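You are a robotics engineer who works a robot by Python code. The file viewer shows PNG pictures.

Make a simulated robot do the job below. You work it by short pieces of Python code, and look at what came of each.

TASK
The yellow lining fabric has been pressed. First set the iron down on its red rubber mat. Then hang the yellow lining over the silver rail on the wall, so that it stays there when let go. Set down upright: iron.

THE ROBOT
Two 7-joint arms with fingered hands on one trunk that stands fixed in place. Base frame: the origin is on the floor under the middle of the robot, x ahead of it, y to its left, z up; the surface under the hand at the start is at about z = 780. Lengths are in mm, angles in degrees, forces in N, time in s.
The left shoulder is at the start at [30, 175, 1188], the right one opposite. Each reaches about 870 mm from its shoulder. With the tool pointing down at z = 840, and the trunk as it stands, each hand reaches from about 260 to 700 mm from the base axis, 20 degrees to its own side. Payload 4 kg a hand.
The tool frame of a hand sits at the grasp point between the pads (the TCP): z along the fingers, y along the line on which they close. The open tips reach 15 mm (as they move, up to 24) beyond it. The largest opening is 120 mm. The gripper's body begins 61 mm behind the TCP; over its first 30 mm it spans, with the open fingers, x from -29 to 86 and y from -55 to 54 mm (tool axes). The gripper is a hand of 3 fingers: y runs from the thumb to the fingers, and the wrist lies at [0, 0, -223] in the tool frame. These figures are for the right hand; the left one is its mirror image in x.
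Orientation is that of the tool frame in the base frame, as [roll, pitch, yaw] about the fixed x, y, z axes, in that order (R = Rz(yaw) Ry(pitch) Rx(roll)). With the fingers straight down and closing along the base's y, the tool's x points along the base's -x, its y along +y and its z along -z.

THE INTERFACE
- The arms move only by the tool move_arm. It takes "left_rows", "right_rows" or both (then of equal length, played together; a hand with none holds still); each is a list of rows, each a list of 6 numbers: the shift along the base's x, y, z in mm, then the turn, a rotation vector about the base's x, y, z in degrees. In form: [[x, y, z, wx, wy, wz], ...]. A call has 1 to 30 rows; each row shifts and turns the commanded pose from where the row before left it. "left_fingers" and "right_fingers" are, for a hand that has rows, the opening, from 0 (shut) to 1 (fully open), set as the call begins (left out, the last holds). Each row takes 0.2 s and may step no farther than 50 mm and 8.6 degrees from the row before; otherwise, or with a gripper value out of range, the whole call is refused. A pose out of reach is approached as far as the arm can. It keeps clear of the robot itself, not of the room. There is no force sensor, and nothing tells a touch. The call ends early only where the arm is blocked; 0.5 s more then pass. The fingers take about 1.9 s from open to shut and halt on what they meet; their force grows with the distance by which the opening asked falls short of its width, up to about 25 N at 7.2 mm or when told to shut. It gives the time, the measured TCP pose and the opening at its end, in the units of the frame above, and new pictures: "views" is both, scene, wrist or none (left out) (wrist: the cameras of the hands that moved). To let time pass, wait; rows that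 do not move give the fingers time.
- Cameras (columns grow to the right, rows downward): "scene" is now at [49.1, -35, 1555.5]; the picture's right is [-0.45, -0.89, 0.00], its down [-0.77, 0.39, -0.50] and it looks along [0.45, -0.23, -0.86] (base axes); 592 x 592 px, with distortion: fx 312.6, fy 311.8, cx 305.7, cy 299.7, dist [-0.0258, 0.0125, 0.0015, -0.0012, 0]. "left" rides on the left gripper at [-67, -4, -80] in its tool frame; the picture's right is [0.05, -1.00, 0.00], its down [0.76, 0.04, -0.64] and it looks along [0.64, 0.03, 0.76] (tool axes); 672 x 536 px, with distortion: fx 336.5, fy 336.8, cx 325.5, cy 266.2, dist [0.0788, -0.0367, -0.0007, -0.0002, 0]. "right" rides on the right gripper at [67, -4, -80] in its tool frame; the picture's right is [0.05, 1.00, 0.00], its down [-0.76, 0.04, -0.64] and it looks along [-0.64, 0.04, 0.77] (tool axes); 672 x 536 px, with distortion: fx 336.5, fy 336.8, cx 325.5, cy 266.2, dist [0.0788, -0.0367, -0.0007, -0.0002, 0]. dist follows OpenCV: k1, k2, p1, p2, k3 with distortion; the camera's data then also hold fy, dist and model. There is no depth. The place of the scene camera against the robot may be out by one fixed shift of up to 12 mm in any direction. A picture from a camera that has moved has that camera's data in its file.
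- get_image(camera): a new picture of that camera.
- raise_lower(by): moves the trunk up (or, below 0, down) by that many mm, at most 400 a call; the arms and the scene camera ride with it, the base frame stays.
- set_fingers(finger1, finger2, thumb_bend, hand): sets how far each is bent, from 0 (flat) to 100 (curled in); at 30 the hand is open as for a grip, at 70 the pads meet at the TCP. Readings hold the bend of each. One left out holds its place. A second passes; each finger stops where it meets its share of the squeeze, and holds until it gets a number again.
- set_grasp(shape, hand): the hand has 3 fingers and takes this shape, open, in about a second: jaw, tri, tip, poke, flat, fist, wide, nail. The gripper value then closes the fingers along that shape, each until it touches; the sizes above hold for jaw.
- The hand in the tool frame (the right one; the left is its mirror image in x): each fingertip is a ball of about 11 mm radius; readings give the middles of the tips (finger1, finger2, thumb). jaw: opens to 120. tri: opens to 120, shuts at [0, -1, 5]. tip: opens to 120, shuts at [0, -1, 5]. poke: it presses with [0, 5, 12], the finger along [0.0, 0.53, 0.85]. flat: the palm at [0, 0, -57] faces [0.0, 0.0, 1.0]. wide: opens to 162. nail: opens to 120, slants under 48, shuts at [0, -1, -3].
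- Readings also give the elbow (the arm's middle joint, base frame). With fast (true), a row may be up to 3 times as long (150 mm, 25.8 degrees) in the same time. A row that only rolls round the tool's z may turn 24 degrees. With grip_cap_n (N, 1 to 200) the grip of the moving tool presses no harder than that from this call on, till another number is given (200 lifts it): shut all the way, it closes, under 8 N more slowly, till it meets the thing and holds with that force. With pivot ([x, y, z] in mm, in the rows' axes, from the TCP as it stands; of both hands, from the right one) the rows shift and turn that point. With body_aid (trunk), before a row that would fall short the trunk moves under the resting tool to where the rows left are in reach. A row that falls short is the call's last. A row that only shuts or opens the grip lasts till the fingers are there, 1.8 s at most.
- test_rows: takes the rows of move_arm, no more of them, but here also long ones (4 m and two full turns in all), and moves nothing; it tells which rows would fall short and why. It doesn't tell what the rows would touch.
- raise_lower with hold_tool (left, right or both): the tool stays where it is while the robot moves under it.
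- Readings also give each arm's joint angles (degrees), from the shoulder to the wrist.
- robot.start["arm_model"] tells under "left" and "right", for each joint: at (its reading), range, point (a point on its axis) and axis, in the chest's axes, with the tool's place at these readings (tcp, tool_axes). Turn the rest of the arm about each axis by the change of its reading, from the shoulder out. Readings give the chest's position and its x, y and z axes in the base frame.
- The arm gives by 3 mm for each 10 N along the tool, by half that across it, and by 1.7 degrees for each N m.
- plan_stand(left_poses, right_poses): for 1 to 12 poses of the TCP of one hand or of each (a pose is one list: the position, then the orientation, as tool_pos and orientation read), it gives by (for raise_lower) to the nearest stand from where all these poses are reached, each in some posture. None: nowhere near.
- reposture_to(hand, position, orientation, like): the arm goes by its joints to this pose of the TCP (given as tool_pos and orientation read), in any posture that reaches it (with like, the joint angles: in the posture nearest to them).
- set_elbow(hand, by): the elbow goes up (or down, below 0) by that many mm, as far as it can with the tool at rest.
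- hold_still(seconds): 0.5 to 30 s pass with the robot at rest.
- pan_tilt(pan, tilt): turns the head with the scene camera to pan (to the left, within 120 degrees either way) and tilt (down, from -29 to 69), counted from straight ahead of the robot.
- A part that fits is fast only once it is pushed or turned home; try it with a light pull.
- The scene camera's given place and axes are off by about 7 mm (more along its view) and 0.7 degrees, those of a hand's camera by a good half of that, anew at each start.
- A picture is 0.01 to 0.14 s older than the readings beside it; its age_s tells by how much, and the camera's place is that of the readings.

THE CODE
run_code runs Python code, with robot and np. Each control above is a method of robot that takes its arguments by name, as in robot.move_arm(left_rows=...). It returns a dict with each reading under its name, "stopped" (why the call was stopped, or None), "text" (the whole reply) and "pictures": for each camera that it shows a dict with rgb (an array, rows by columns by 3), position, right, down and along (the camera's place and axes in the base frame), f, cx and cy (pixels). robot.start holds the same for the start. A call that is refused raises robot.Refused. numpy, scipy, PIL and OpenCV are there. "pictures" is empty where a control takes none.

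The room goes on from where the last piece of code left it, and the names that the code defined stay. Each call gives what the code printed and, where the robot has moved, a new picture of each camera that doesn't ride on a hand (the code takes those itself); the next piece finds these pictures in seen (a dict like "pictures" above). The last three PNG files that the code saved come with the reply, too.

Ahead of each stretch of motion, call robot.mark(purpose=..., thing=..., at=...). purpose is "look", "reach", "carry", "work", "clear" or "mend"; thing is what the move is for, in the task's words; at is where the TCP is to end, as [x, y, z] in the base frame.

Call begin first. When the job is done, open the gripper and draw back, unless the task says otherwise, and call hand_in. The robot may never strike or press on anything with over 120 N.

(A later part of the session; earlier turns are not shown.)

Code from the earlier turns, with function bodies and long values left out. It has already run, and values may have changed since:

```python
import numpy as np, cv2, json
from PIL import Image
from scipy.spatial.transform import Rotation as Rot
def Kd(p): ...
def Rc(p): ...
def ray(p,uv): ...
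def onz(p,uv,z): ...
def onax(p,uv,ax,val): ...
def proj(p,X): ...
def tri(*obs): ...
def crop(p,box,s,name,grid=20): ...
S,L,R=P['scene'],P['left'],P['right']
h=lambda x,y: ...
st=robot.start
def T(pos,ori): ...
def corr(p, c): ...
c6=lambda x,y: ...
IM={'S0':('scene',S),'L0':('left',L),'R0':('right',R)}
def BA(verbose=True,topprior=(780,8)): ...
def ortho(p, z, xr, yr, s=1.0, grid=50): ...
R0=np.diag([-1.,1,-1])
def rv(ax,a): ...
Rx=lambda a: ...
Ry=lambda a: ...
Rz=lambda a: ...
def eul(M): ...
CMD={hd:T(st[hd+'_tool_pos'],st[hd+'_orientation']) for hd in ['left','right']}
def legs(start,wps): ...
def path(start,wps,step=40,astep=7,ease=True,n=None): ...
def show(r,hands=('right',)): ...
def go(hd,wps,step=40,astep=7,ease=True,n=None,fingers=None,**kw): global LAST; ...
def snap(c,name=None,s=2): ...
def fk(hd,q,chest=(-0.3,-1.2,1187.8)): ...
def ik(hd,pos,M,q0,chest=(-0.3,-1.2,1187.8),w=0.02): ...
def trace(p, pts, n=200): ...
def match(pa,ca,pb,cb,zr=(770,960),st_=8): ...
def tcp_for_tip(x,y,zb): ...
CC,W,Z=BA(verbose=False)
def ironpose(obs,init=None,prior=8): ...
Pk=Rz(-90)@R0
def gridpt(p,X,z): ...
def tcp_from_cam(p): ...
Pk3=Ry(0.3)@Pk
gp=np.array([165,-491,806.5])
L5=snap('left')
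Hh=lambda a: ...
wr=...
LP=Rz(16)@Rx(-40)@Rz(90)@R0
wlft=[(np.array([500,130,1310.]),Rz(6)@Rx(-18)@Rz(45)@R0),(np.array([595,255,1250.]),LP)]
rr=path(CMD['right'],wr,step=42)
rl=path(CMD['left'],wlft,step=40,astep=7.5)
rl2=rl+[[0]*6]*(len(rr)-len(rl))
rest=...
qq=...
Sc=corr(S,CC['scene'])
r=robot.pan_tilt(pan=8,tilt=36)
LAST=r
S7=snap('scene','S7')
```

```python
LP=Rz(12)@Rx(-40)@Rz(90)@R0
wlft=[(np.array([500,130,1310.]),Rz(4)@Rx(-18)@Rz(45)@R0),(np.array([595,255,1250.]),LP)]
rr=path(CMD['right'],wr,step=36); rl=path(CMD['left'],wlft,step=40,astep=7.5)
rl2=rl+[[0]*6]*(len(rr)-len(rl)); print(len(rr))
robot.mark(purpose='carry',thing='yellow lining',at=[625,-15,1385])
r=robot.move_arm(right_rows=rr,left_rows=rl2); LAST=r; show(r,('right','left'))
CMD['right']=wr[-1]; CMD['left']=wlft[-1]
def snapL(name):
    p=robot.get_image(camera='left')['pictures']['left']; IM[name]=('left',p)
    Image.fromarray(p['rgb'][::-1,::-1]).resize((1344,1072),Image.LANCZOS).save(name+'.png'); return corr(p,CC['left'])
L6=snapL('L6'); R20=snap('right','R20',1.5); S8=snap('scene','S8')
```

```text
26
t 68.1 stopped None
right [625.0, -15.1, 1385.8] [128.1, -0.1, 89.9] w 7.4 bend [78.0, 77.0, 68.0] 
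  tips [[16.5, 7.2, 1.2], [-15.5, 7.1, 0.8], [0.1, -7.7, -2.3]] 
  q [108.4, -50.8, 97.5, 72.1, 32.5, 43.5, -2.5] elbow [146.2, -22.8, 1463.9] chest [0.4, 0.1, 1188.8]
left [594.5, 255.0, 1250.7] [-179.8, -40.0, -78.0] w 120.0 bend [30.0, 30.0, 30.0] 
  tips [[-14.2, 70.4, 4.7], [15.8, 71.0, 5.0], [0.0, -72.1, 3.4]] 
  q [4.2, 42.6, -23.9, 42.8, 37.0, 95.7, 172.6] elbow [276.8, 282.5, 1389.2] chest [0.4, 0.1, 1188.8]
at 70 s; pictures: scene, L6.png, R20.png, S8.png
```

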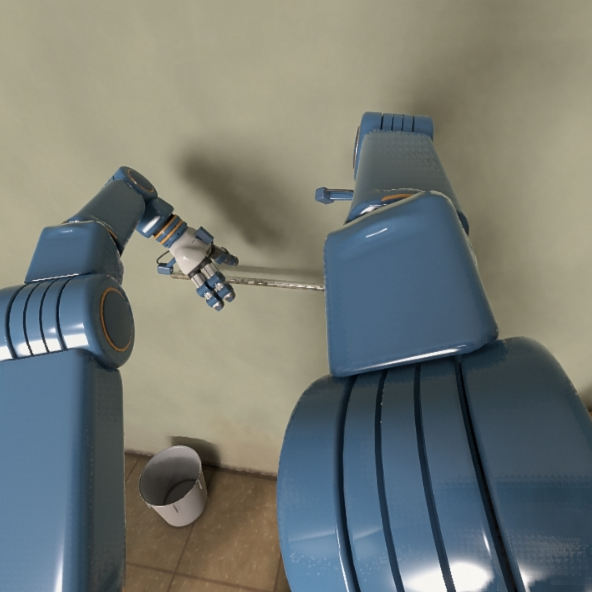

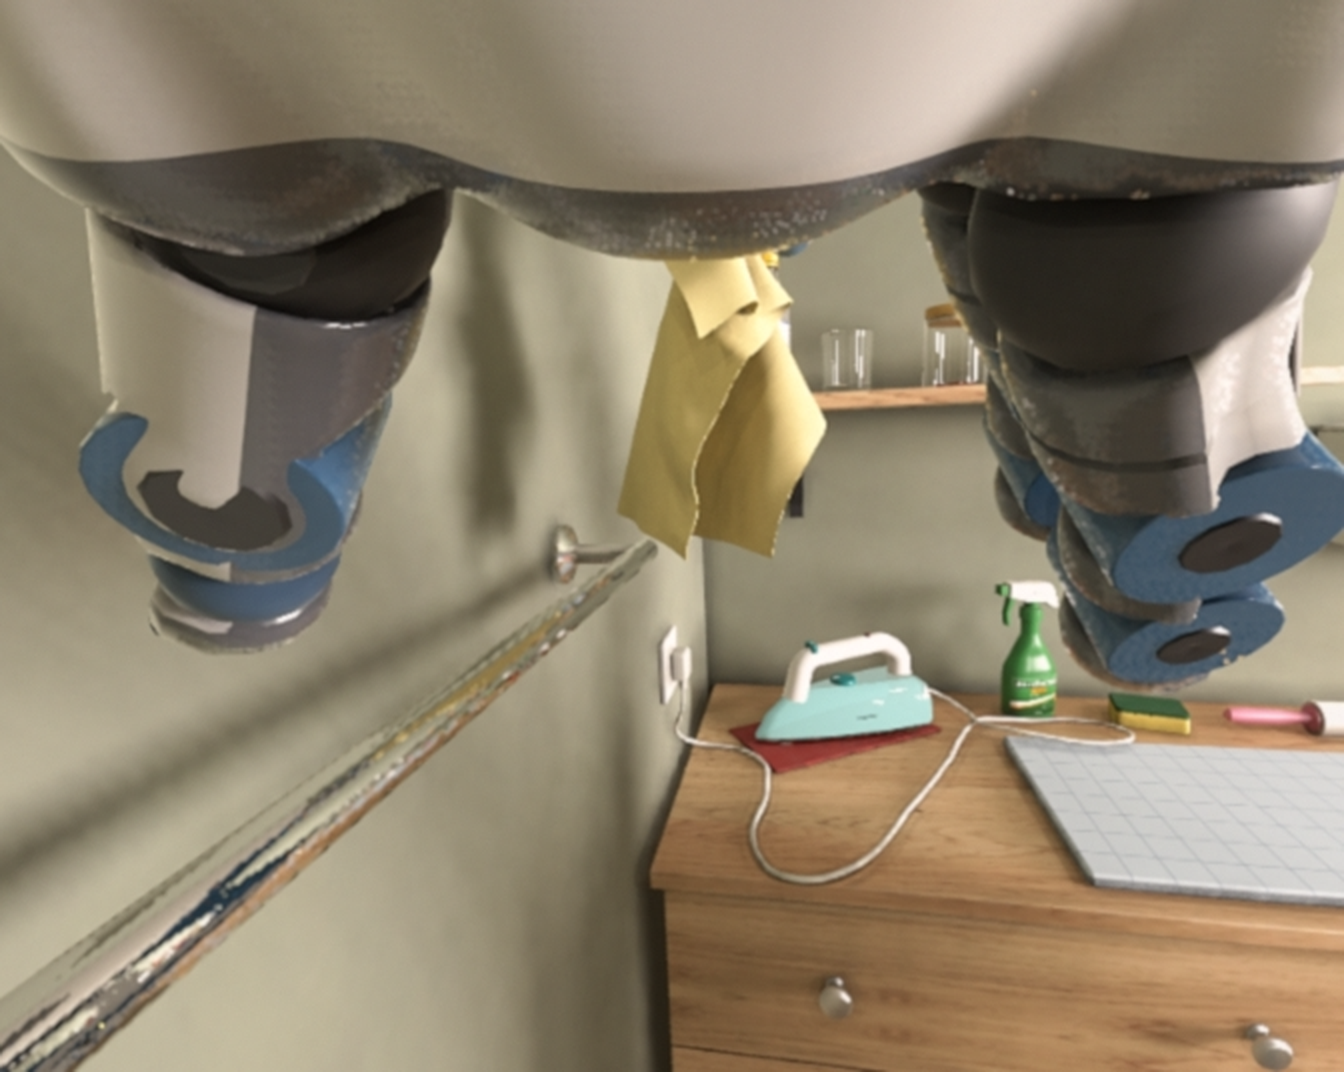

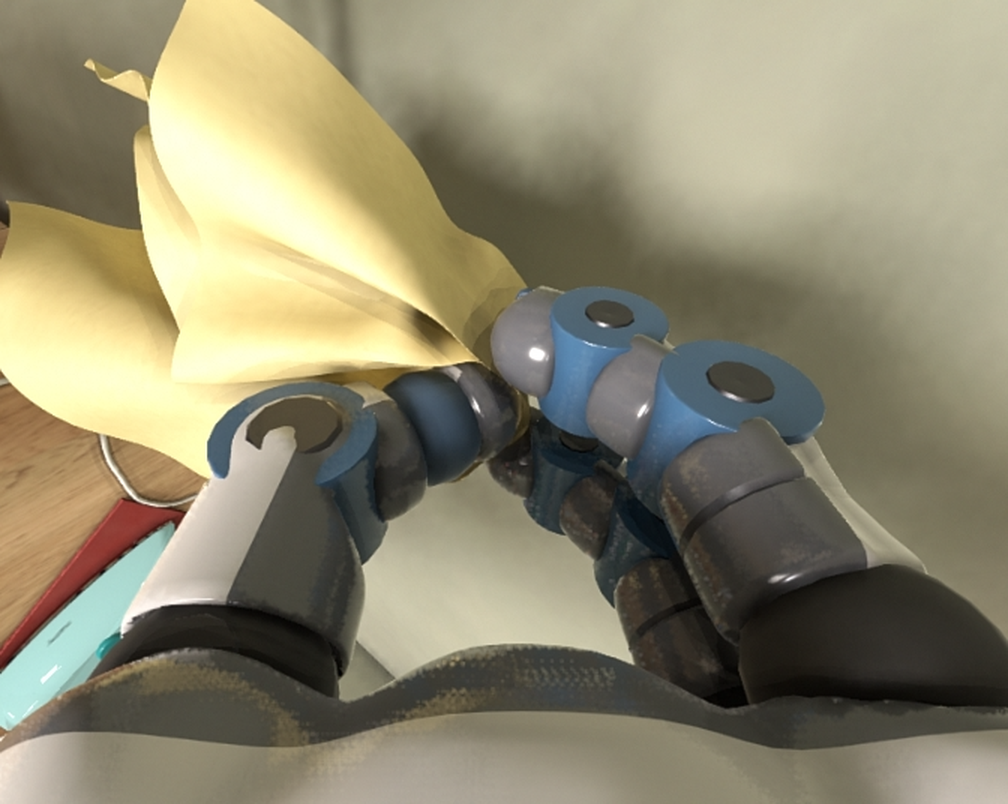

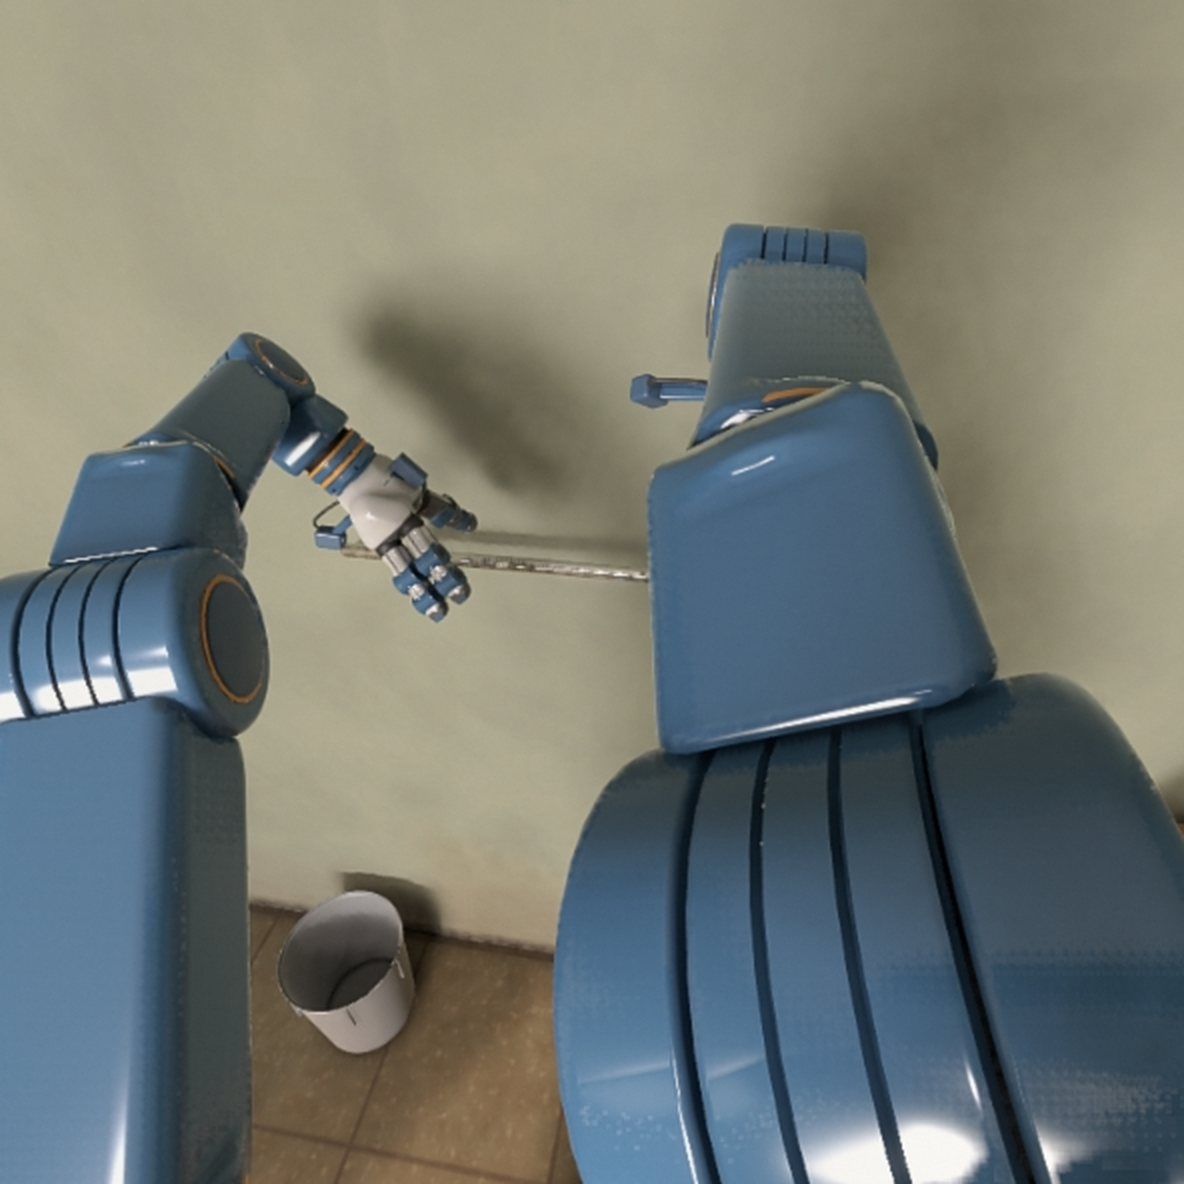

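```python
hl=lambda x,y:(671-(x/2-.25),535-(y/2-.25))
h15=lambda x,y:((x+.5)/1.5-.5,(y+.5)/1.5-.5)
L6=snapL('L6'); R20=snap('right','R20',1.5)
print('cam',L6['position'],R20['position'])
print('A',tri((L6,hl(686,558)),(R20,h15(85,63))))
print('B',tri((L6,hl(773,556)),(R20,h15(8,203))))
print('A-B',tri((L6,hl(686,558)),(R20,h15(8,203))),tri((L6,hl(773,556)),(R20,h15(85,63))))
Rcam=corr(R,CC['right']); Sc=corr(S,CC['scene'])
print('rail end',tri((L6,hl(651,546)),(Rcam,h(913,711)),(Sc,h(441,255))))
print('mount',tri((L6,hl(560,554)),(Rcam,h(914,760)),(S7,h(818,562))))
for uv in [hl(450,700),hl(200,912),hl(30,1050)]:
    print(onax(L6,uv,2,1176).round(1))
for y in (0,-15,-60): print(y,onax(L6,hl(618,513),1,y).round(0),onax(L6,hl(828,425),1,y-50).round(0))
im=Image.fromarray(IM['L6'][1]['rgb'][::-1,::-1][110:310,260:450]); im.resize((im.width*5,im.height*5),Image.BICUBIC).save('a.png')
```

```text
cam [ 574.96450301  364.03132554 1268.81802606] [ 556.71684566   56.80320976 1434.14480236]
A (array([ 638.4,   21. , 1199.5]), [0.9, 0.9])
B (array([ 597.7,  -18.3, 1192.9]), [2.1, 2.1])
A-B (array([ 623.2,  -16.5, 1190. ]), [22.8, 22.8]) (array([ 612.8,   23.6, 1207.7]), [20.6, 20.6])
rail end (array([ 700.2, -155.2, 1174.7]), [0.3, 0.4, 0.6])
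mount (array([ 768.4, -133.9, 1172.8]), [0.7, 1.1, 1.1])
[ 701.8  153.3 1176. ]
[ 697.5  256.9 1176. ]
[ 697.5  288.4 1176. ]
0 [ 681.    0. 1222.] [ 563.  -50. 1265.]
-15 [ 685.  -15. 1220.] [ 563.  -65. 1265.]
-60 [ 698.  -60. 1214.] [ 562. -110. 1264.]
at 71 s; pictures: L6.png, R20.png, a.png
```

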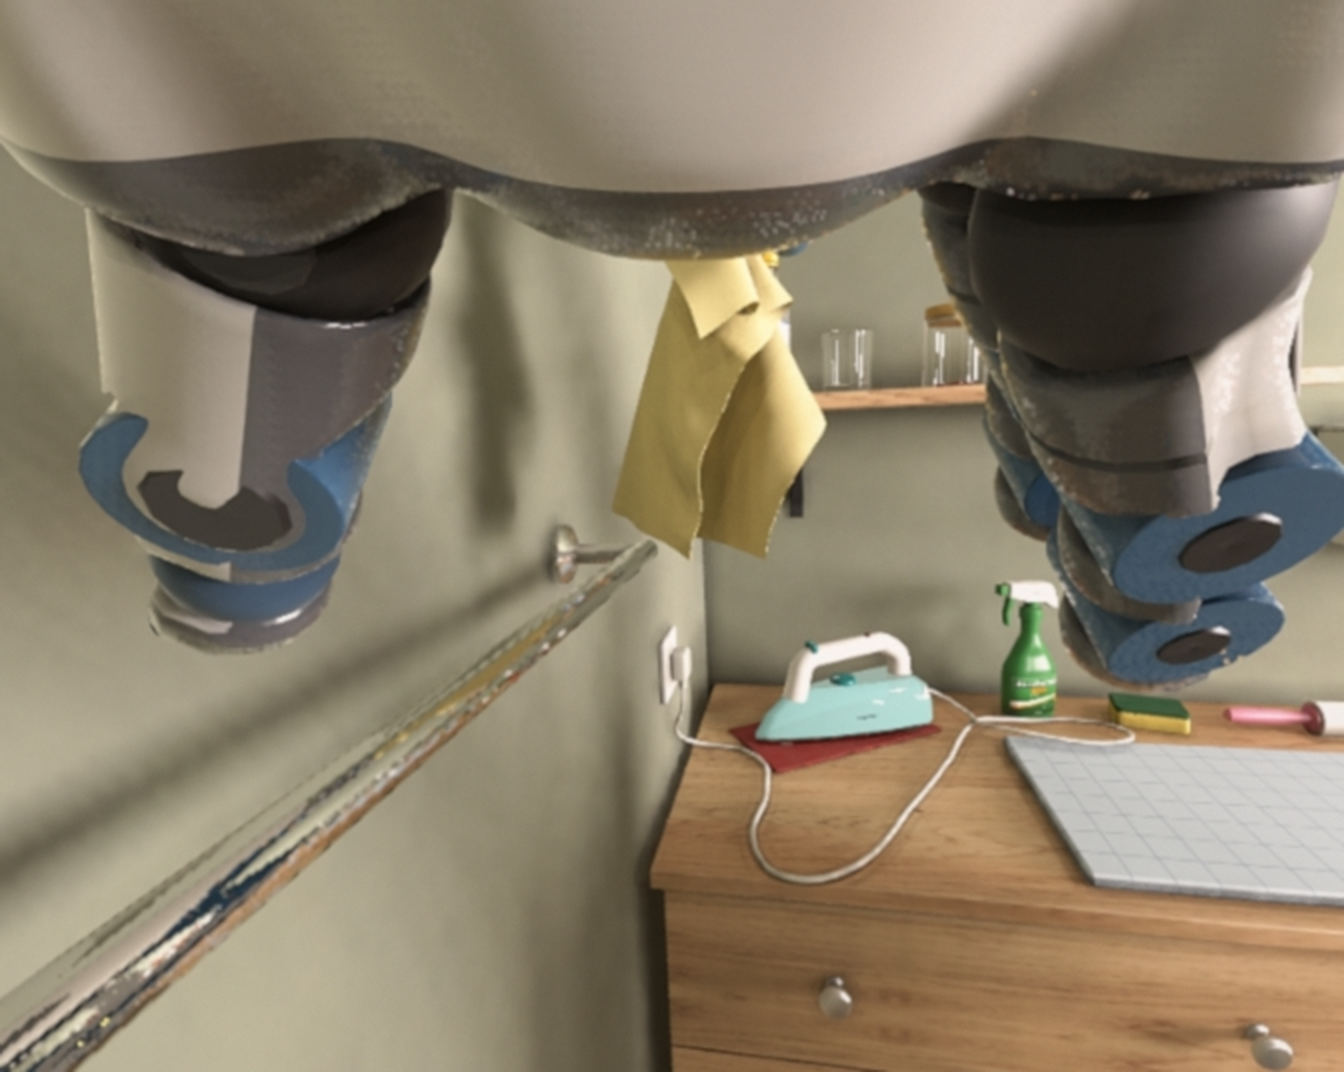

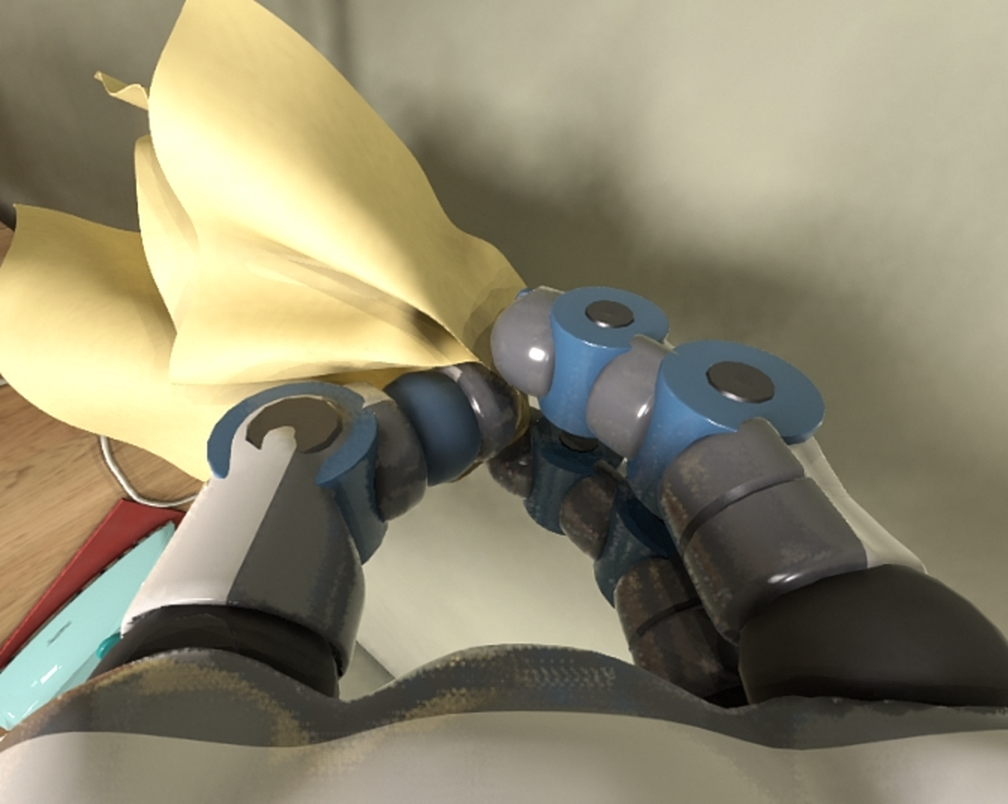

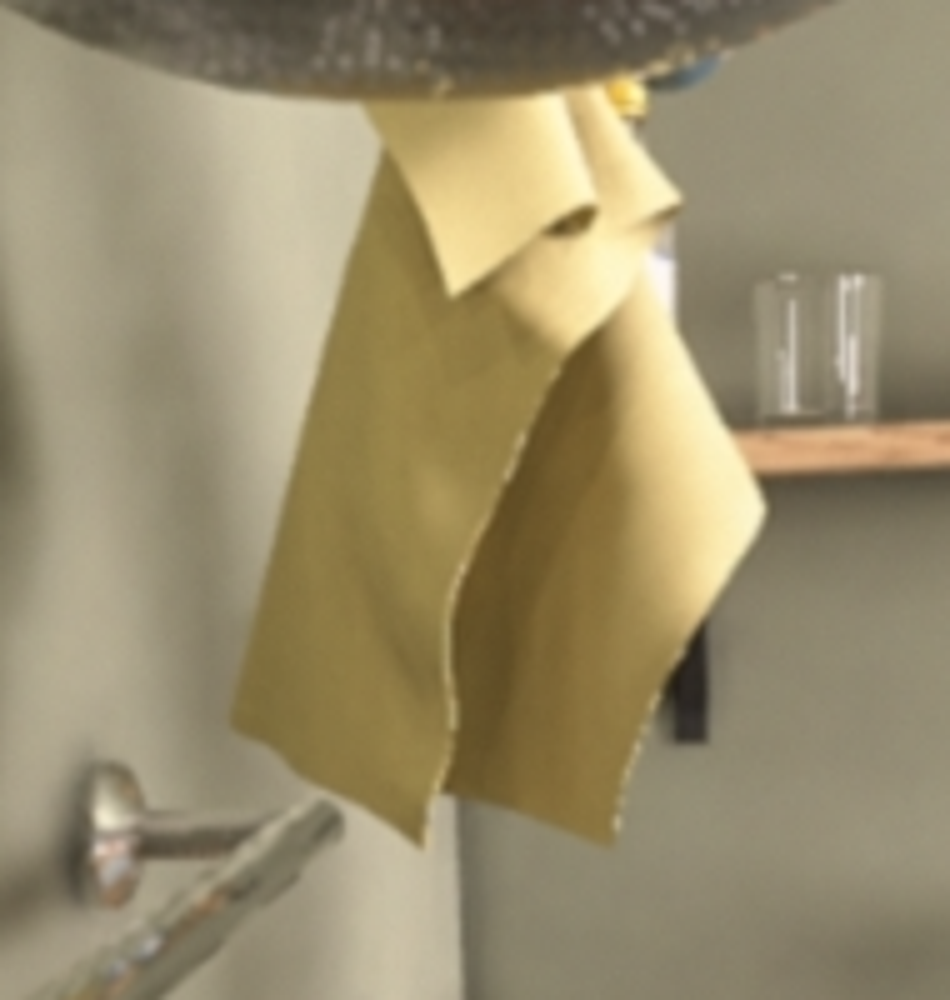

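```python
for uv in [h(430,931),h(600,959),h(800,992)]: print('floor line S7',onz(S7,uv,0).round(0))
for uv in [h(725,262),h(1090,276)]: print('floor line R0',onz(Rcam,uv,0).round(0))
R5=corr(IM['R5'][1],CC['right'])
print('socket front',tri((Sc,c6(346,326)),(Rcam,h(550,528)),(R5,h(747,757))))
im=Image.fromarray(IM['L6'][1]['rgb'][::-1,::-1][245:365,255:365]); im.resize((im.width*8,im.height*8),Image.BICUBIC).save('a.png')
print('flange wall side',onax(L6,hl(548,554),1,-134+10).round(1),'flange front',onax(L6,hl(575,554),1,-134).round(1))
print('socket edge',onax(L6,hl(658,660),1,-454).round(1),onax(L6,hl(665,660),1,-454).round(1))
H1=Rz(40)@Hh(64)
w=[(np.array([690,0,1400.]),Rz(30)@Hh(61)),(np.array([736,0,1394.]),H1)]
rest=[(np.array([736,0,1340.]),H1),(np.array([728,-5,1240.]),Rz(15)@Hh(48)),(np.array([655,-5,1190.]),Hh(45))]
print(robot.test_rows(right_rows=legs(CMD['right'],w+rest))['text'])
```

```text
floor line S7 [774. 586.   0.]
floor line S7 [774. 154.   0.]
floor line S7 [ 771. -319.    0.]
floor line R0 [ 773. -191.    0.]
floor line R0 [770. 582.   0.]
socket front (array([ 762.4, -456.3,  910.2]), [0.9, 0.3, 0.9])
flange wall side [ 775.  -124.  1174.8] flange front [ 756.8 -134.  1172.6]
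socket edge [ 771.2 -454.   969.4] [ 761.9 -454.   969.5]
right hand would fall short: row 2, 3, 4 (row 2: joint 1 at its end (1 is at the shoulder); short by 42.0 mm and 9.0 degrees; another posture of the arm reaches the last pose; with body_aid the robot looks for a place from which the rows are in reach)
right fingertips at the last pose, as now bent (base frame): [[660.0, 11.0, 1195.0], [660.0, -21.0, 1195.0], [647.0, -5.0, 1186.0]]
at 71 s; pictures: scene, a.png
```

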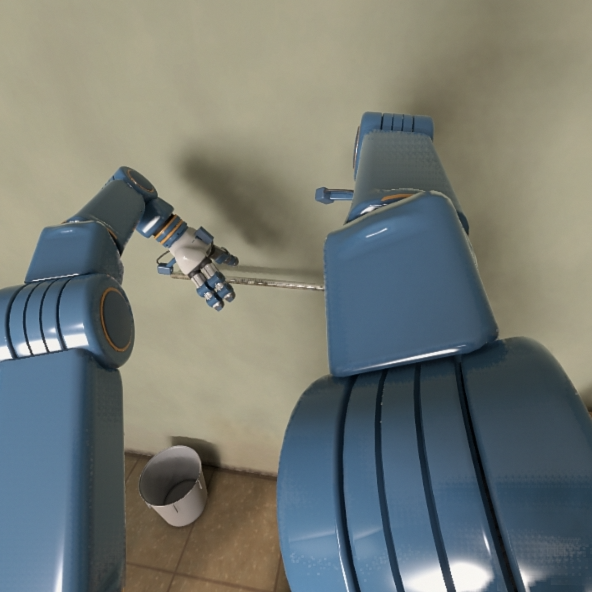

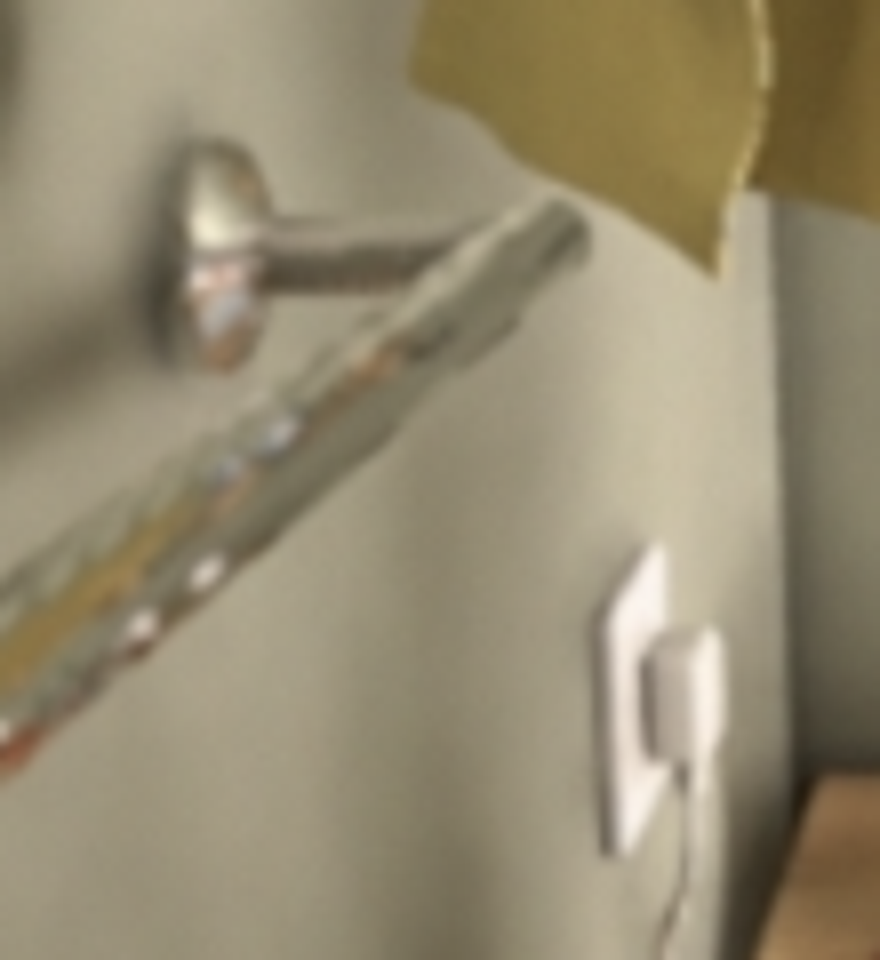

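```python
qn=np.array(LAST['right_joint angles']); print(fk('right',qn)[0])
rng=np.random.default_rng(0)
def cands(pos,M):
    out=[]
    for j1 in range(-40,71,15):
        for j5 in (-60,40):
            q,e=ik('right',pos,M,np.array([j1,40,j1+10,65,j5,50,20.]),w=0.05)
            q,e=ik('right',pos,M,q,w=0.002)
            if e<1 and q[1]>0 and not any(np.abs(q-o).max()<8 for o in out): out.append(q)
    return out
for pos,M in [(np.array([650,-5,1400.]),Rz(25)@Hh(60)),(np.array([625,-15,1400.]),Rz(10)@Hh(55))]:
  for q in cands(pos,M):
    tr=[fk('right',qn+(q-qn)*s) for s in np.linspace(0,1,21)]
    Pp=np.array([t[0] for t in tr]); a,b=Pp[0],Pp[-1]; d=(b-a)/np.linalg.norm(b-a)
    s=np.clip((Pp-a)@d,0,np.linalg.norm(b-a)); dev=np.linalg.norm(Pp-a-np.outer(s,d),axis=1)
    ang=max(np.degrees(Rot.from_matrix(t[1]@tr[0][1].T).magnitude()) for t in tr)
    print(q.round(0),'elbow',tr[-1][2][3].round(0),'dev',dev.max().round(0),'at',Pp[dev.argmax()].round(0),'xmax',Pp[:,0].max().round(0),'zmin',Pp[:,2].min().round(0),'ang',round(ang))
  print()
for w in [[(np.array([738,-15,1390.]),Hh(58))],[(np.array([738,40,1390.]),Hh(58))],[(np.array([738,40,1390.]),Rz(20)@Hh(60))]]:
    print(robot.test_rows(right_rows=path(CMD['right'],w,step=25))['text'])
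```

```text
[ 623.98491718  -16.16051311 1385.33162768]
[-21.  26.   4.  73. -22.  30.   2.] elbow [ 194. -211. 1477.] dev 357.0 at [ 476. -181. 1665.] xmax 650.0 zmin 1385.0 ang 33
[-44.  29. -32.  73.  13.  29. -21.] elbow [ 177. -164. 1488.] dev 395.0 at [ 465. -225. 1681.] xmax 652.0 zmin 1385.0 ang 41
[-15.  26.  14.  73. -31.  31.   8.] elbow [ 200. -223. 1472.] dev 344.0 at [ 481. -172. 1656.] xmax 650.0 zmin 1385.0 ang 31
[-38.  27. -23.  73.   3.  29. -14.] elbow [ 181. -177. 1487.] dev 387.0 at [ 466. -212. 1680.] xmax 650.0 zmin 1385.0 ang 39
[ -8.  27.  24.  73. -39.  33.  13.] elbow [ 208. -235. 1465.] dev 329.0 at [ 495. -179. 1641.] xmax 650.0 zmin 1385.0 ang 29
[-32.  26. -13.  73.  -6.  29.  -8.] elbow [ 185. -190. 1484.] dev 377.0 at [ 468. -200. 1676.] xmax 650.0 zmin 1385.0 ang 37
[ -1.  29.  35.  73. -48.  36.  18.] elbow [ 217. -247. 1456.] dev 315.0 at [ 500. -170. 1630.] xmax 650.0 zmin 1385.0 ang 26
[  4.  32.  46.  73. -57.  39.  22.] elbow [ 227. -259. 1445.] dev 300.0 at [ 504. -162. 1619.] xmax 650.0 zmin 1385.0 ang 26
[  9.  35.  56.  73. -65.  43.  25.] elbow [ 238. -269. 1433.] dev 288.0 at [ 507. -157. 1608.] xmax 650.0 zmin 1385.0 ang 26
[ 12.  38.  64.  73. -72.  47.  27.] elbow [ 250. -277. 1419.] dev 279.0 at [ 508. -153. 1599.] xmax 650.0 zmin 1385.0 ang 26

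[-39.  25. -14.  75. -34.  38.  28.] elbow [ 168. -178. 1493.] dev 359.0 at [ 460. -205. 1656.] xmax 625.0 zmin 1385.0 ang 33
[-63.  33. -54.  75.   4.  34.   4.] elbow [ 145. -115. 1496.] dev 393.0 at [ 453. -240. 1672.] xmax 638.0 zmin 1385.0 ang 42
[-31.  24.  -2.  75. -42.  41.  32.] elbow [ 176. -193. 1489.] dev 344.0 at [ 463. -189. 1649.] xmax 625.0 zmin 1385.0 ang 30
[-58.  30. -45.  75.  -8.  34.  11.] elbow [ 150. -133. 1497.] dev 387.0 at [ 450. -224. 1674.] xmax 633.0 zmin 1385.0 ang 40
[-22.  25.  11.  75. -51.  44.  37.] elbow [ 185. -208. 1483.] dev 326.0 at [ 469. -174. 1638.] xmax 625.0 zmin 1385.0 ang 27
[-50.  27. -30.  75. -22.  36.  20.] elbow [ 158. -157. 1496.] dev 374.0 at [ 459. -226. 1660.] xmax 628.0 zmin 1385.0 ang 37
[-13.  26.  25.  75. -59.  47.  40.] elbow [ 197. -222. 1474.] dev 306.0 at [ 475. -160. 1624.] xmax 625.0 zmin 1385.0 ang 24
[ -5.  28.  38.  75. -66.  51.  43.] elbow [ 209. -236. 1464.] dev 288.0 at [ 487. -164. 1604.] xmax 625.0 zmin 1385.0 ang 21
[  1.  31.  50.  75. -73.  56.  45.] elbow [ 223. -248. 1452.] dev 274.0 at [ 490. -156. 1592.] xmax 625.0 zmin 1385.0 ang 17
[  6.  35.  60.  75. -80.  60.  46.] elbow [ 236. -256. 1439.] dev 263.0 at [ 491. -151. 1581.] xmax 625.0 zmin 1385.0 ang 15

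right hand would fall short: row 6, 7 (row 6: joint 1 at its end (1 is at the shoulder); short by 8.0 mm and 0.0 degrees; another posture of the arm reaches the last pose; with body_aid the robot looks for a place from which the rows are in reach)
right fingertips at the last pose, as now bent (base frame): [[742.0, 1.0, 1396.0], [742.0, -31.0, 1396.0], [732.0, -15.0, 1385.0]]
right hand would fall short: row 7, 8 (row 7: joint 1 at its end (1 is at the shoulder); short by 16.0 mm and 1.0 degrees; the last pose is in reach with the trunk moved by 150.0 mm; with body_aid the robot looks for a place from which the rows are in reach)
right fingertips at the last pose, as now bent (base frame): [[742.0, 57.0, 1396.0], [742.0, 25.0, 1396.0], [732.0, 41.0, 1385.0]]
right hand would fall short: row 7, 8 (row 7: joint 1 at its end (1 is at the shoulder); short by 12.0 mm and 2.0 degrees; another posture of the arm reaches the last pose; with body_aid the robot looks for a place from which the rows are in reach)
right fingertips at the last pose, as now bent (base frame): [[736.0, 57.0, 1396.0], [747.0, 27.0, 1396.0], [732.0, 39.0, 1385.0]]
at 71 s; pictures: scene
```

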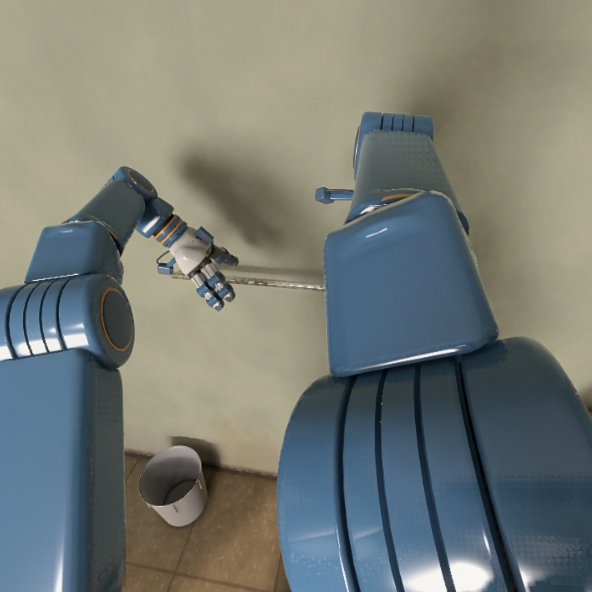

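```python
def swing(q):
    tr=[fk('right',qn+(q-qn)*s) for s in np.linspace(0,1,15)]
    Pp=np.array([t[0] for t in tr]); a,b=Pp[0],Pp[-1]; Ln=np.linalg.norm(b-a); d=(b-a)/Ln
    s=np.clip((Pp-a)@d,0,Ln); dev=np.linalg.norm(Pp-a-np.outer(s,d),axis=1)
    return dev.max(),Pp,tr
res_=[]
for pos in [(600,-60,1400),(560,-60,1400),(560,-120,1400),(520,-80,1400),(520,-150,1400),(580,-120,1430),(500,-60,1390)]:
  for M,nm in [(Rz(20)@Hh(58),'y20'),(Hh(55),'y0')]:
    for sw in [(10,35,55,-70),(25,45,80,-90),(30,25,60,-60),(45,15,50,-30),(35,55,95,-100)]:
        q,e=ik('right',np.array(pos,float),M,np.array([sw[0],sw[1],sw[2],90,sw[3],50,35.]),w=0.1)
        q,e=ik('right',np.array(pos,float),M,q,w=0.002)
        if e<1 and q[1]>8:
            dv,Pp,tr=swing(q); L_=np.linalg.norm(np.diff(Pp,axis=0),axis=1).sum()+np.linalg.norm(Pp[-1]-[736,0,1394])
            res_.append((round(dv),round(L_),pos,nm,q.round(0).tolist(),tr[-1][2][3].round(0).tolist(),Pp[:,2].min().round(0),Pp[:,2].max().round(0)))
for x_ in sorted([a for a in res_ if a[0]<200],key=lambda a:a[1])[:16]: print(x_)
```

```text
(65, 497, (520, -80, 1400), 'y20', [49.0, 36.0, 106.0, 103.0, -82.0, 62.0, 45.0], [178.0, -381.0, 1407.0], np.float64(1385.0), np.float64(1452.0))
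(64, 503, (500, -60, 1390), 'y20', [48.0, 35.0, 107.0, 107.0, -84.0, 63.0, 51.0], [176.0, -379.0, 1410.0], np.float64(1385.0), np.float64(1438.0))
(69, 511, (520, -80, 1400), 'y20', [46.0, 42.0, 109.0, 103.0, -88.0, 69.0, 45.0], [202.0, -385.0, 1384.0], np.float64(1385.0), np.float64(1452.0))
(67, 516, (500, -60, 1390), 'y20', [45.0, 41.0, 110.0, 107.0, -89.0, 69.0, 51.0], [200.0, -382.0, 1389.0], np.float64(1385.0), np.float64(1438.0))
(92, 518, (560, -120, 1400), 'y20', [53.0, 23.0, 90.0, 96.0, -62.0, 44.0, 28.0], [136.0, -357.0, 1449.0], np.float64(1385.0), np.float64(1486.0))
(56, 521, (520, -150, 1400), 'y20', [59.0, 43.0, 116.0, 103.0, -82.0, 66.0, 35.0], [166.0, -421.0, 1370.0], np.float64(1385.0), np.float64(1442.0))
(97, 523, (560, -120, 1400), 'y20', [52.0, 17.0, 84.0, 96.0, -54.0, 39.0, 23.0], [121.0, -340.0, 1465.0], np.float64(1385.0), np.float64(1493.0))
(92, 529, (560, -120, 1400), 'y20', [50.0, 38.0, 102.0, 96.0, -80.0, 59.0, 35.0], [185.0, -388.0, 1396.0], np.float64(1385.0), np.float64(1477.0))
(56, 533, (520, -150, 1400), 'y0', [54.0, 29.0, 105.0, 102.0, -85.0, 71.0, 57.0], [149.0, -374.0, 1430.0], np.float64(1385.0), np.float64(1439.0))
(61, 534, (520, -150, 1400), 'y20', [56.0, 47.0, 118.0, 103.0, -86.0, 71.0, 36.0], [184.0, -423.0, 1353.0], np.float64(1385.0), np.float64(1443.0))
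(122, 536, (560, -60, 1400), 'y20', [38.0, 34.0, 93.0, 95.0, -81.0, 57.0, 42.0], [197.0, -351.0, 1419.0], np.float64(1385.0), np.float64(1493.0))
(96, 540, (560, -120, 1400), 'y20', [47.0, 45.0, 107.0, 96.0, -87.0, 67.0, 36.0], [210.0, -393.0, 1368.0], np.float64(1385.0), np.float64(1475.0))
(123, 543, (560, -60, 1400), 'y20', [36.0, 43.0, 100.0, 95.0, -90.0, 67.0, 43.0], [228.0, -358.0, 1387.0], np.float64(1385.0), np.float64(1487.0))
(86, 546, (520, -80, 1400), 'y0', [34.0, 22.0, 86.0, 100.0, -81.0, 67.0, 64.0], [153.0, -320.0, 1464.0], np.float64(1385.0), np.float64(1471.0))
(84, 549, (500, -60, 1390), 'y0', [32.0, 20.0, 86.0, 104.0, -81.0, 67.0, 69.0], [147.0, -313.0, 1470.0], np.float64(1385.0), np.float64(1459.0))
(61, 550, (520, -150, 1400), 'y0', [50.0, 35.0, 108.0, 102.0, -90.0, 77.0, 57.0], [172.0, -383.0, 1409.0], np.float64(1385.0), np.float64(1439.0))
at 71 s; pictures: none, as the robot has not moved
```

```python
robot.mark(purpose='mend',thing='yellow lining',at=[520,-80,1400])
Mq=Rz(20)@Hh(58)
r=robot.reposture_to(hand='right',position=[520,-80,1400],orientation=eul(Mq),like=[49,36,106,103,-82,62,45]); LAST=r; show(r)
CMD['right']=(np.array([520,-80,1400.]),Mq)
H1=Rz(38)@Hh(63)
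w=[(np.array([660,-15,1402.]),Rz(33)@Hh(61)),(np.array([738,5,1395.]),H1)]
rest=[(np.array([738,5,1340.]),H1),(np.array([728,0,1240.]),Rz(15)@Hh(48)),(np.array([655,0,1190.]),Hh(45))]
print(robot.test_rows(right_rows=legs(CMD['right'],w+rest))['text'])
L7=snapL('L7')
```

```text
Traceback (most recent call last):
  File "code47", line 4, in <module>
    r=robot.reposture_to(hand='right',position=[520,-80,1400],orientation=eul(Mq),like=[49,36,106,103,-82,62,45]); LAST=r; show(r)
Refused: it found no way there; nothing moved
at 71 s; pictures: scene
```

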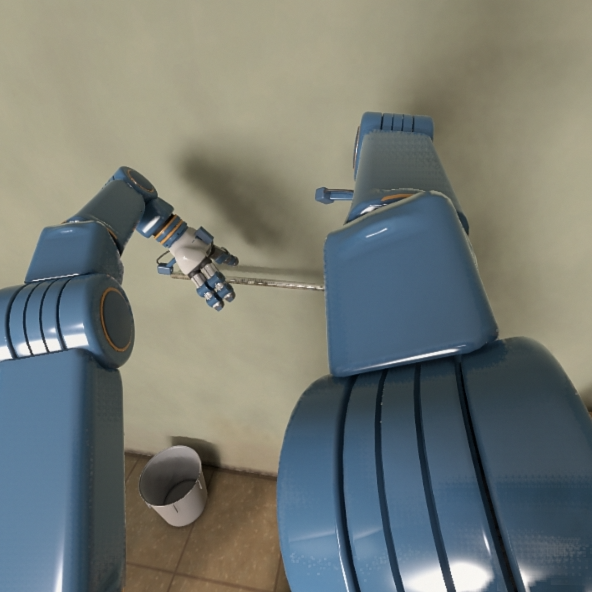

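```python
print(S7['position'],Sc['position'])
HC=np.array([10,0,1570.])
def headclear(tr):
    m=1e9
    for t in tr:
        pts=t[2]
        for a,b in [(pts[1],pts[3]),(pts[3],pts[5])]:
            for s in np.linspace(0,1,6): m=min(m,np.linalg.norm(a+(b-a)*s-HC))
    return m
print('now',headclear([fk('right',qn)]),'refused',headclear(swing(np.array([49,36,106,103,-82,62,45.]))[2]))
for qq in ([22.1,4.7,-56.3,143.0,-99.1,3.9,-69.0],st['right_joint angles']): print('seen',headclear([fk('right',np.array(qq))]))
res_=[]
for pos in [(520,-150,1400),(480,-150,1390),(500,-220,1390),(450,-200,1390),(540,-220,1400),(460,-280,1390),(520,-300,1390)]:
  for M,nm in [(Rz(25)@Hh(58),25)]:
    for j1,j2 in [(60,20),(70,30),(80,15),(80,35),(95,15),(100,30),(70,45)]:
        q,e=ik('right',np.array(pos,float),M,np.array([j1,j2,j1+45,105,-60,50,30.]),w=0.3)
        q,e=ik('right',np.array(pos,float),M,q,w=0.002)
        if e<1 and q[1]>10:
            dv,Pp,tr=swing(q); L_=np.linalg.norm(np.diff(Pp,axis=0),axis=1).sum()+np.linalg.norm(Pp[-1]-[736,0,1394])
            res_.append((round(headclear(tr)),round(dv),round(L_),pos,nm,q.round(0).tolist(),tr[-1][2][3].round(0).tolist(),int(Pp[:,2].min()),int(Pp[:,0].max())))
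for x_ in sorted(res_,key=lambda a:-a[0])[:25]: print(x_)
```

```text
[  88.2832926    16.21021575 1590.55176519] [  53.11233112  -35.96376649 1551.27883038]
now 174.3096087696183 refused 137.29936619586024
seen 337.6775681579579
seen 309.10882227756514
(160, 24, 710, (460, -280, 1390), 25, [95.0, 43.0, 130.0, 104.0, -54.0, 57.0, 4.0], [39.0, -464.0, 1359.0], 1385, 623)
(159, 14, 607, (450, -200, 1390), 25, [96.0, 35.0, 132.0, 112.0, -56.0, 50.0, 17.0], [38.0, -438.0, 1396.0], 1378, 623)
(159, 27, 712, (460, -280, 1390), 25, [93.0, 45.0, 130.0, 104.0, -57.0, 59.0, 5.0], [46.0, -468.0, 1350.0], 1385, 623)
(159, 26, 711, (460, -280, 1390), 25, [93.0, 44.0, 130.0, 104.0, -56.0, 58.0, 5.0], [44.0, -467.0, 1353.0], 1385, 623)
(158, 13, 606, (450, -200, 1390), 25, [95.0, 36.0, 132.0, 112.0, -57.0, 51.0, 17.0], [41.0, -441.0, 1393.0], 1379, 623)
(158, 34, 715, (460, -280, 1390), 25, [90.0, 47.0, 131.0, 104.0, -61.0, 62.0, 8.0], [58.0, -474.0, 1337.0], 1385, 623)
(158, 34, 716, (460, -280, 1390), 25, [89.0, 48.0, 131.0, 104.0, -61.0, 62.0, 8.0], [59.0, -475.0, 1336.0], 1385, 623)
(158, 33, 715, (460, -280, 1390), 25, [90.0, 47.0, 131.0, 104.0, -61.0, 62.0, 7.0], [57.0, -474.0, 1338.0], 1385, 623)
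(157, 11, 606, (450, -200, 1390), 25, [92.0, 38.0, 132.0, 112.0, -60.0, 53.0, 19.0], [51.0, -447.0, 1383.0], 1381, 623)
(157, 40, 719, (460, -280, 1390), 25, [87.0, 50.0, 132.0, 104.0, -64.0, 65.0, 9.0], [68.0, -478.0, 1327.0], 1385, 623)
(156, 10, 606, (450, -200, 1390), 25, [88.0, 41.0, 132.0, 112.0, -63.0, 56.0, 21.0], [63.0, -454.0, 1372.0], 1383, 623)
(155, 21, 502, (480, -150, 1390), 25, [89.0, 26.0, 124.0, 110.0, -54.0, 43.0, 20.0], [62.0, -401.0, 1434.0], 1385, 623)
(155, 11, 607, (450, -200, 1390), 25, [86.0, 42.0, 132.0, 112.0, -65.0, 58.0, 22.0], [70.0, -457.0, 1365.0], 1384, 623)
(155, 11, 607, (450, -200, 1390), 25, [87.0, 42.0, 132.0, 112.0, -65.0, 58.0, 22.0], [68.0, -457.0, 1367.0], 1384, 623)
(154, 21, 502, (480, -150, 1390), 25, [88.0, 27.0, 123.0, 110.0, -55.0, 43.0, 21.0], [65.0, -403.0, 1431.0], 1385, 623)
(154, 35, 576, (500, -220, 1390), 25, [86.0, 35.0, 120.0, 103.0, -55.0, 49.0, 10.0], [74.0, -434.0, 1396.0], 1385, 623)
(154, 14, 608, (450, -200, 1390), 25, [84.0, 44.0, 132.0, 112.0, -67.0, 60.0, 24.0], [78.0, -461.0, 1358.0], 1385, 623)
(154, 79, 725, (520, -300, 1390), 25, [82.0, 43.0, 118.0, 92.0, -57.0, 58.0, -2.0], [91.0, -459.0, 1357.0], 1385, 623)
(154, 78, 724, (520, -300, 1390), 25, [82.0, 42.0, 117.0, 92.0, -56.0, 57.0, -2.0], [90.0, -458.0, 1359.0], 1385, 623)
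(153, 38, 579, (500, -220, 1390), 25, [84.0, 36.0, 120.0, 103.0, -58.0, 51.0, 12.0], [80.0, -439.0, 1388.0], 1385, 623)
(153, 38, 579, (500, -220, 1390), 25, [84.0, 36.0, 120.0, 103.0, -58.0, 51.0, 12.0], [80.0, -439.0, 1389.0], 1385, 623)
(153, 81, 727, (520, -300, 1390), 25, [81.0, 44.0, 118.0, 92.0, -58.0, 59.0, -1.0], [95.0, -461.0, 1352.0], 1385, 623)
(153, 82, 730, (520, -300, 1390), 25, [80.0, 45.0, 119.0, 92.0, -60.0, 60.0, 0.0], [99.0, -463.0, 1346.0], 1385, 623)
(153, 83, 731, (520, -300, 1390), 25, [80.0, 46.0, 119.0, 92.0, -61.0, 61.0, 0.0], [100.0, -464.0, 1344.0], 1385, 623)
(153, 81, 728, (520, -300, 1390), 25, [81.0, 44.0, 119.0, 92.0, -59.0, 60.0, -0.0], [96.0, -462.0, 1350.0], 1385, 623)
at 71 s; pictures: none, as the robot has not moved
```

```python
Mq=Rz(25)@Hh(58); done=False
for pos,like in [([480,-150,1390],[89,26,124,110,-54,43,20]),([450,-200,1390],[96,35,132,112,-56,50,17]),([440,-200,1385],[112,25,138,114,-38,40,5])]:
    try:
        robot.mark(purpose='mend',thing='yellow lining',at=pos)
        r=robot.reposture_to(hand='right',position=pos,orientation=eul(Mq),like=like); LAST=r; show(r); done=True
        CMD['right']=(np.array(pos,float),Mq); break
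    except robot.Refused as e: print(pos,e)
if done:
    H1=Rz(38)@Hh(63)
    w=[(np.array([660,-25,1402.]),Rz(33)@Hh(61)),(np.array([738,5,1395.]),H1)]
    rest=[(np.array([738,5,1340.]),H1),(np.array([728,0,1240.]),Rz(15)@Hh(48)),(np.array([655,0,1190.]),Hh(45))]
    print(robot.test_rows(right_rows=legs(CMD['right'],w+rest))['text'])
    L7=snapL('L7')
```

```text
t 74.4 stopped None
right [480.3, -150.4, 1389.8] [122.2, 0.0, 115.1] w 7.4 bend [78.0, 77.0, 68.0] 
  tips [[15.8, 5.8, 1.5], [-15.5, 7.1, 0.8], [0.1, -7.7, -2.3]] 
  q [89.1, 26.0, 124.0, 109.5, -54.0, 43.0, 20.2] elbow [61.5, -400.3, 1434.8] chest [0.2, 0.1, 1188.5]
every row is in reach
right fingertips at the last pose, as now bent (base frame): [[660.0, 16.0, 1194.0], [661.0, -16.0, 1194.0], [648.0, 0.0, 1186.0]]
at 75 s; pictures: scene, L7.png
```

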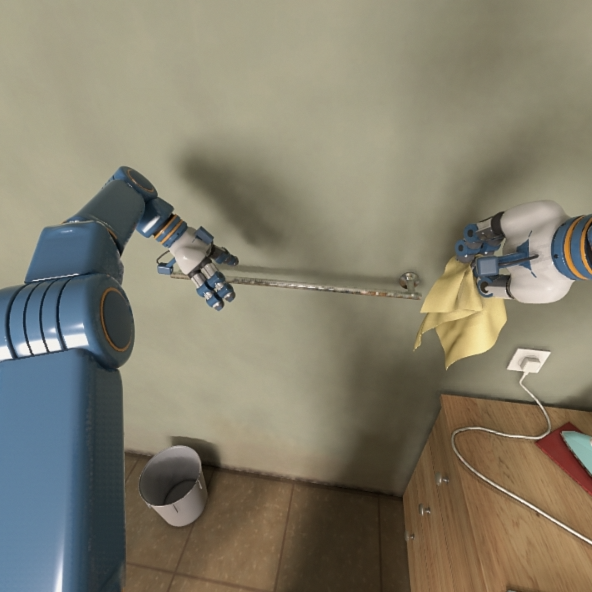

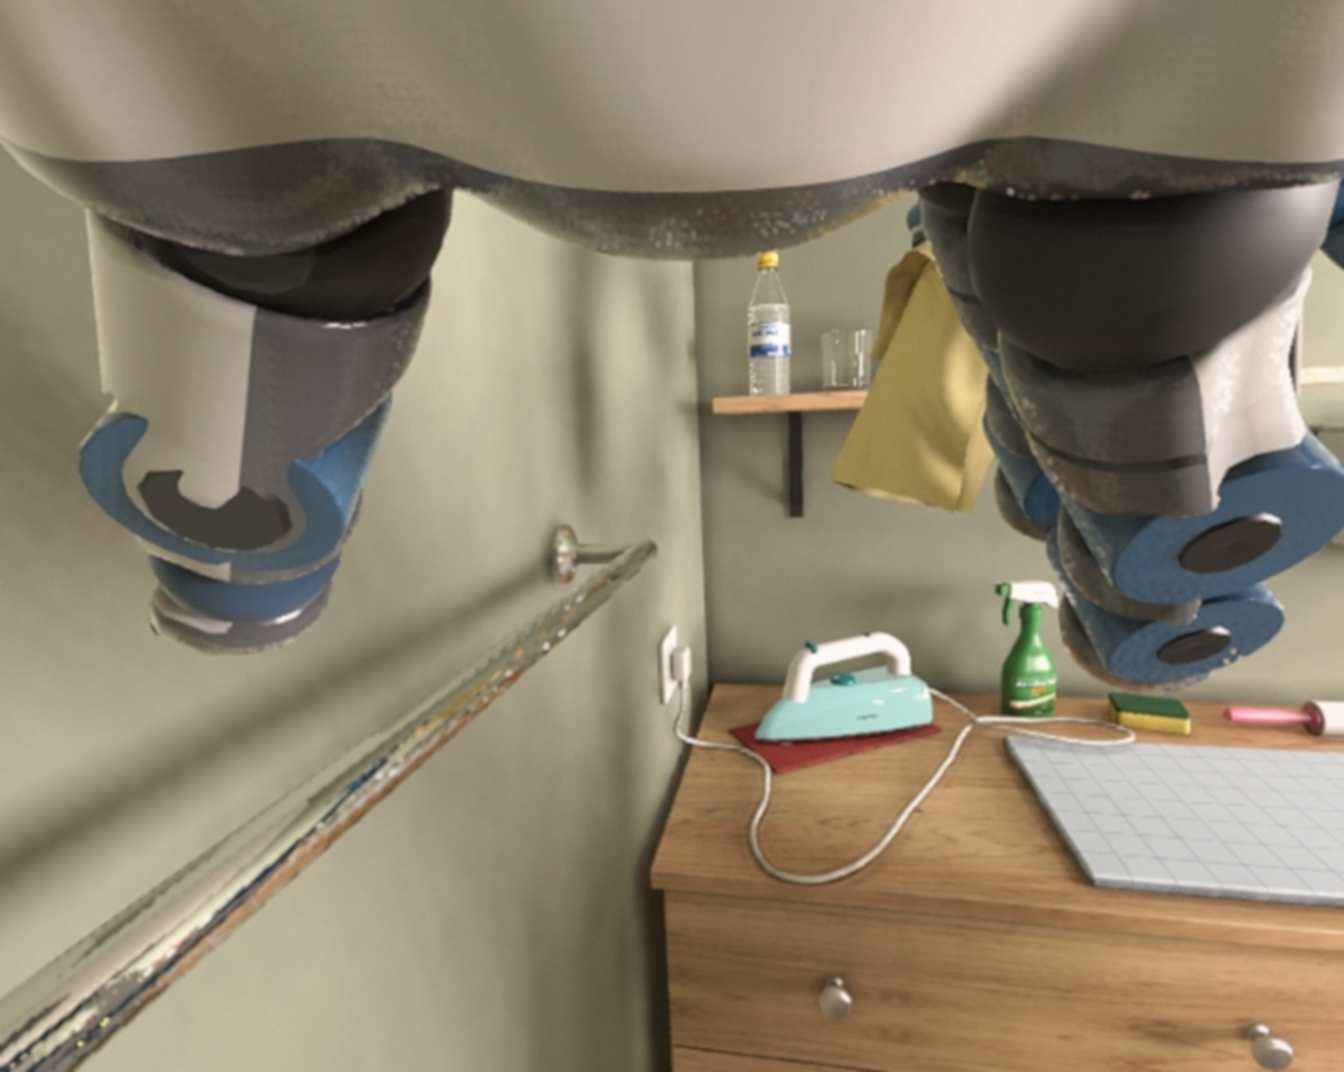

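```python
w=[(np.array([650,-25,1402.]),Rz(33)@Hh(61)),(np.array([712,2,1398.]),Rz(37)@Hh(63)),(np.array([737,5,1395.]),H1)]
rows=path(CMD['right'],w,step=24); t=robot.test_rows(right_rows=rows+path(w[-1],rest,step=25))['text']; print(t)
if t.startswith('every'):
    robot.mark(purpose='carry',thing='yellow lining',at=[737,5,1395])
    r=go('right',w,step=24)
    L8=snapL('L8'); R21=snap('right','R21',1.5); S9=snap('scene'); crop(S9,(270,150,450,330),5,'a.png',10)
```

```text
every row is in reach
right fingertips at the last pose, as now bent (base frame): [[660.0, 16.0, 1193.0], [661.0, -16.0, 1194.0], [648.0, 0.0, 1186.0]]
15 rows
t 79.5 stopped None
right [737.0, 6.8, 1393.7] [116.8, -0.1, 128.3] w 7.4 bend [78.0, 77.0, 68.0] 
  tips [[15.8, 5.8, 1.5], [-15.5, 7.1, 0.8], [0.1, -7.7, -2.3]] 
  q [0.6, 57.4, 67.1, 34.4, -58.1, 53.0, -14.3] elbow [320.0, -203.5, 1356.3] chest [0.5, -0.0, 1188.8]
at 82 s; pictures: scene, L8.png, R21.png, a.png
```

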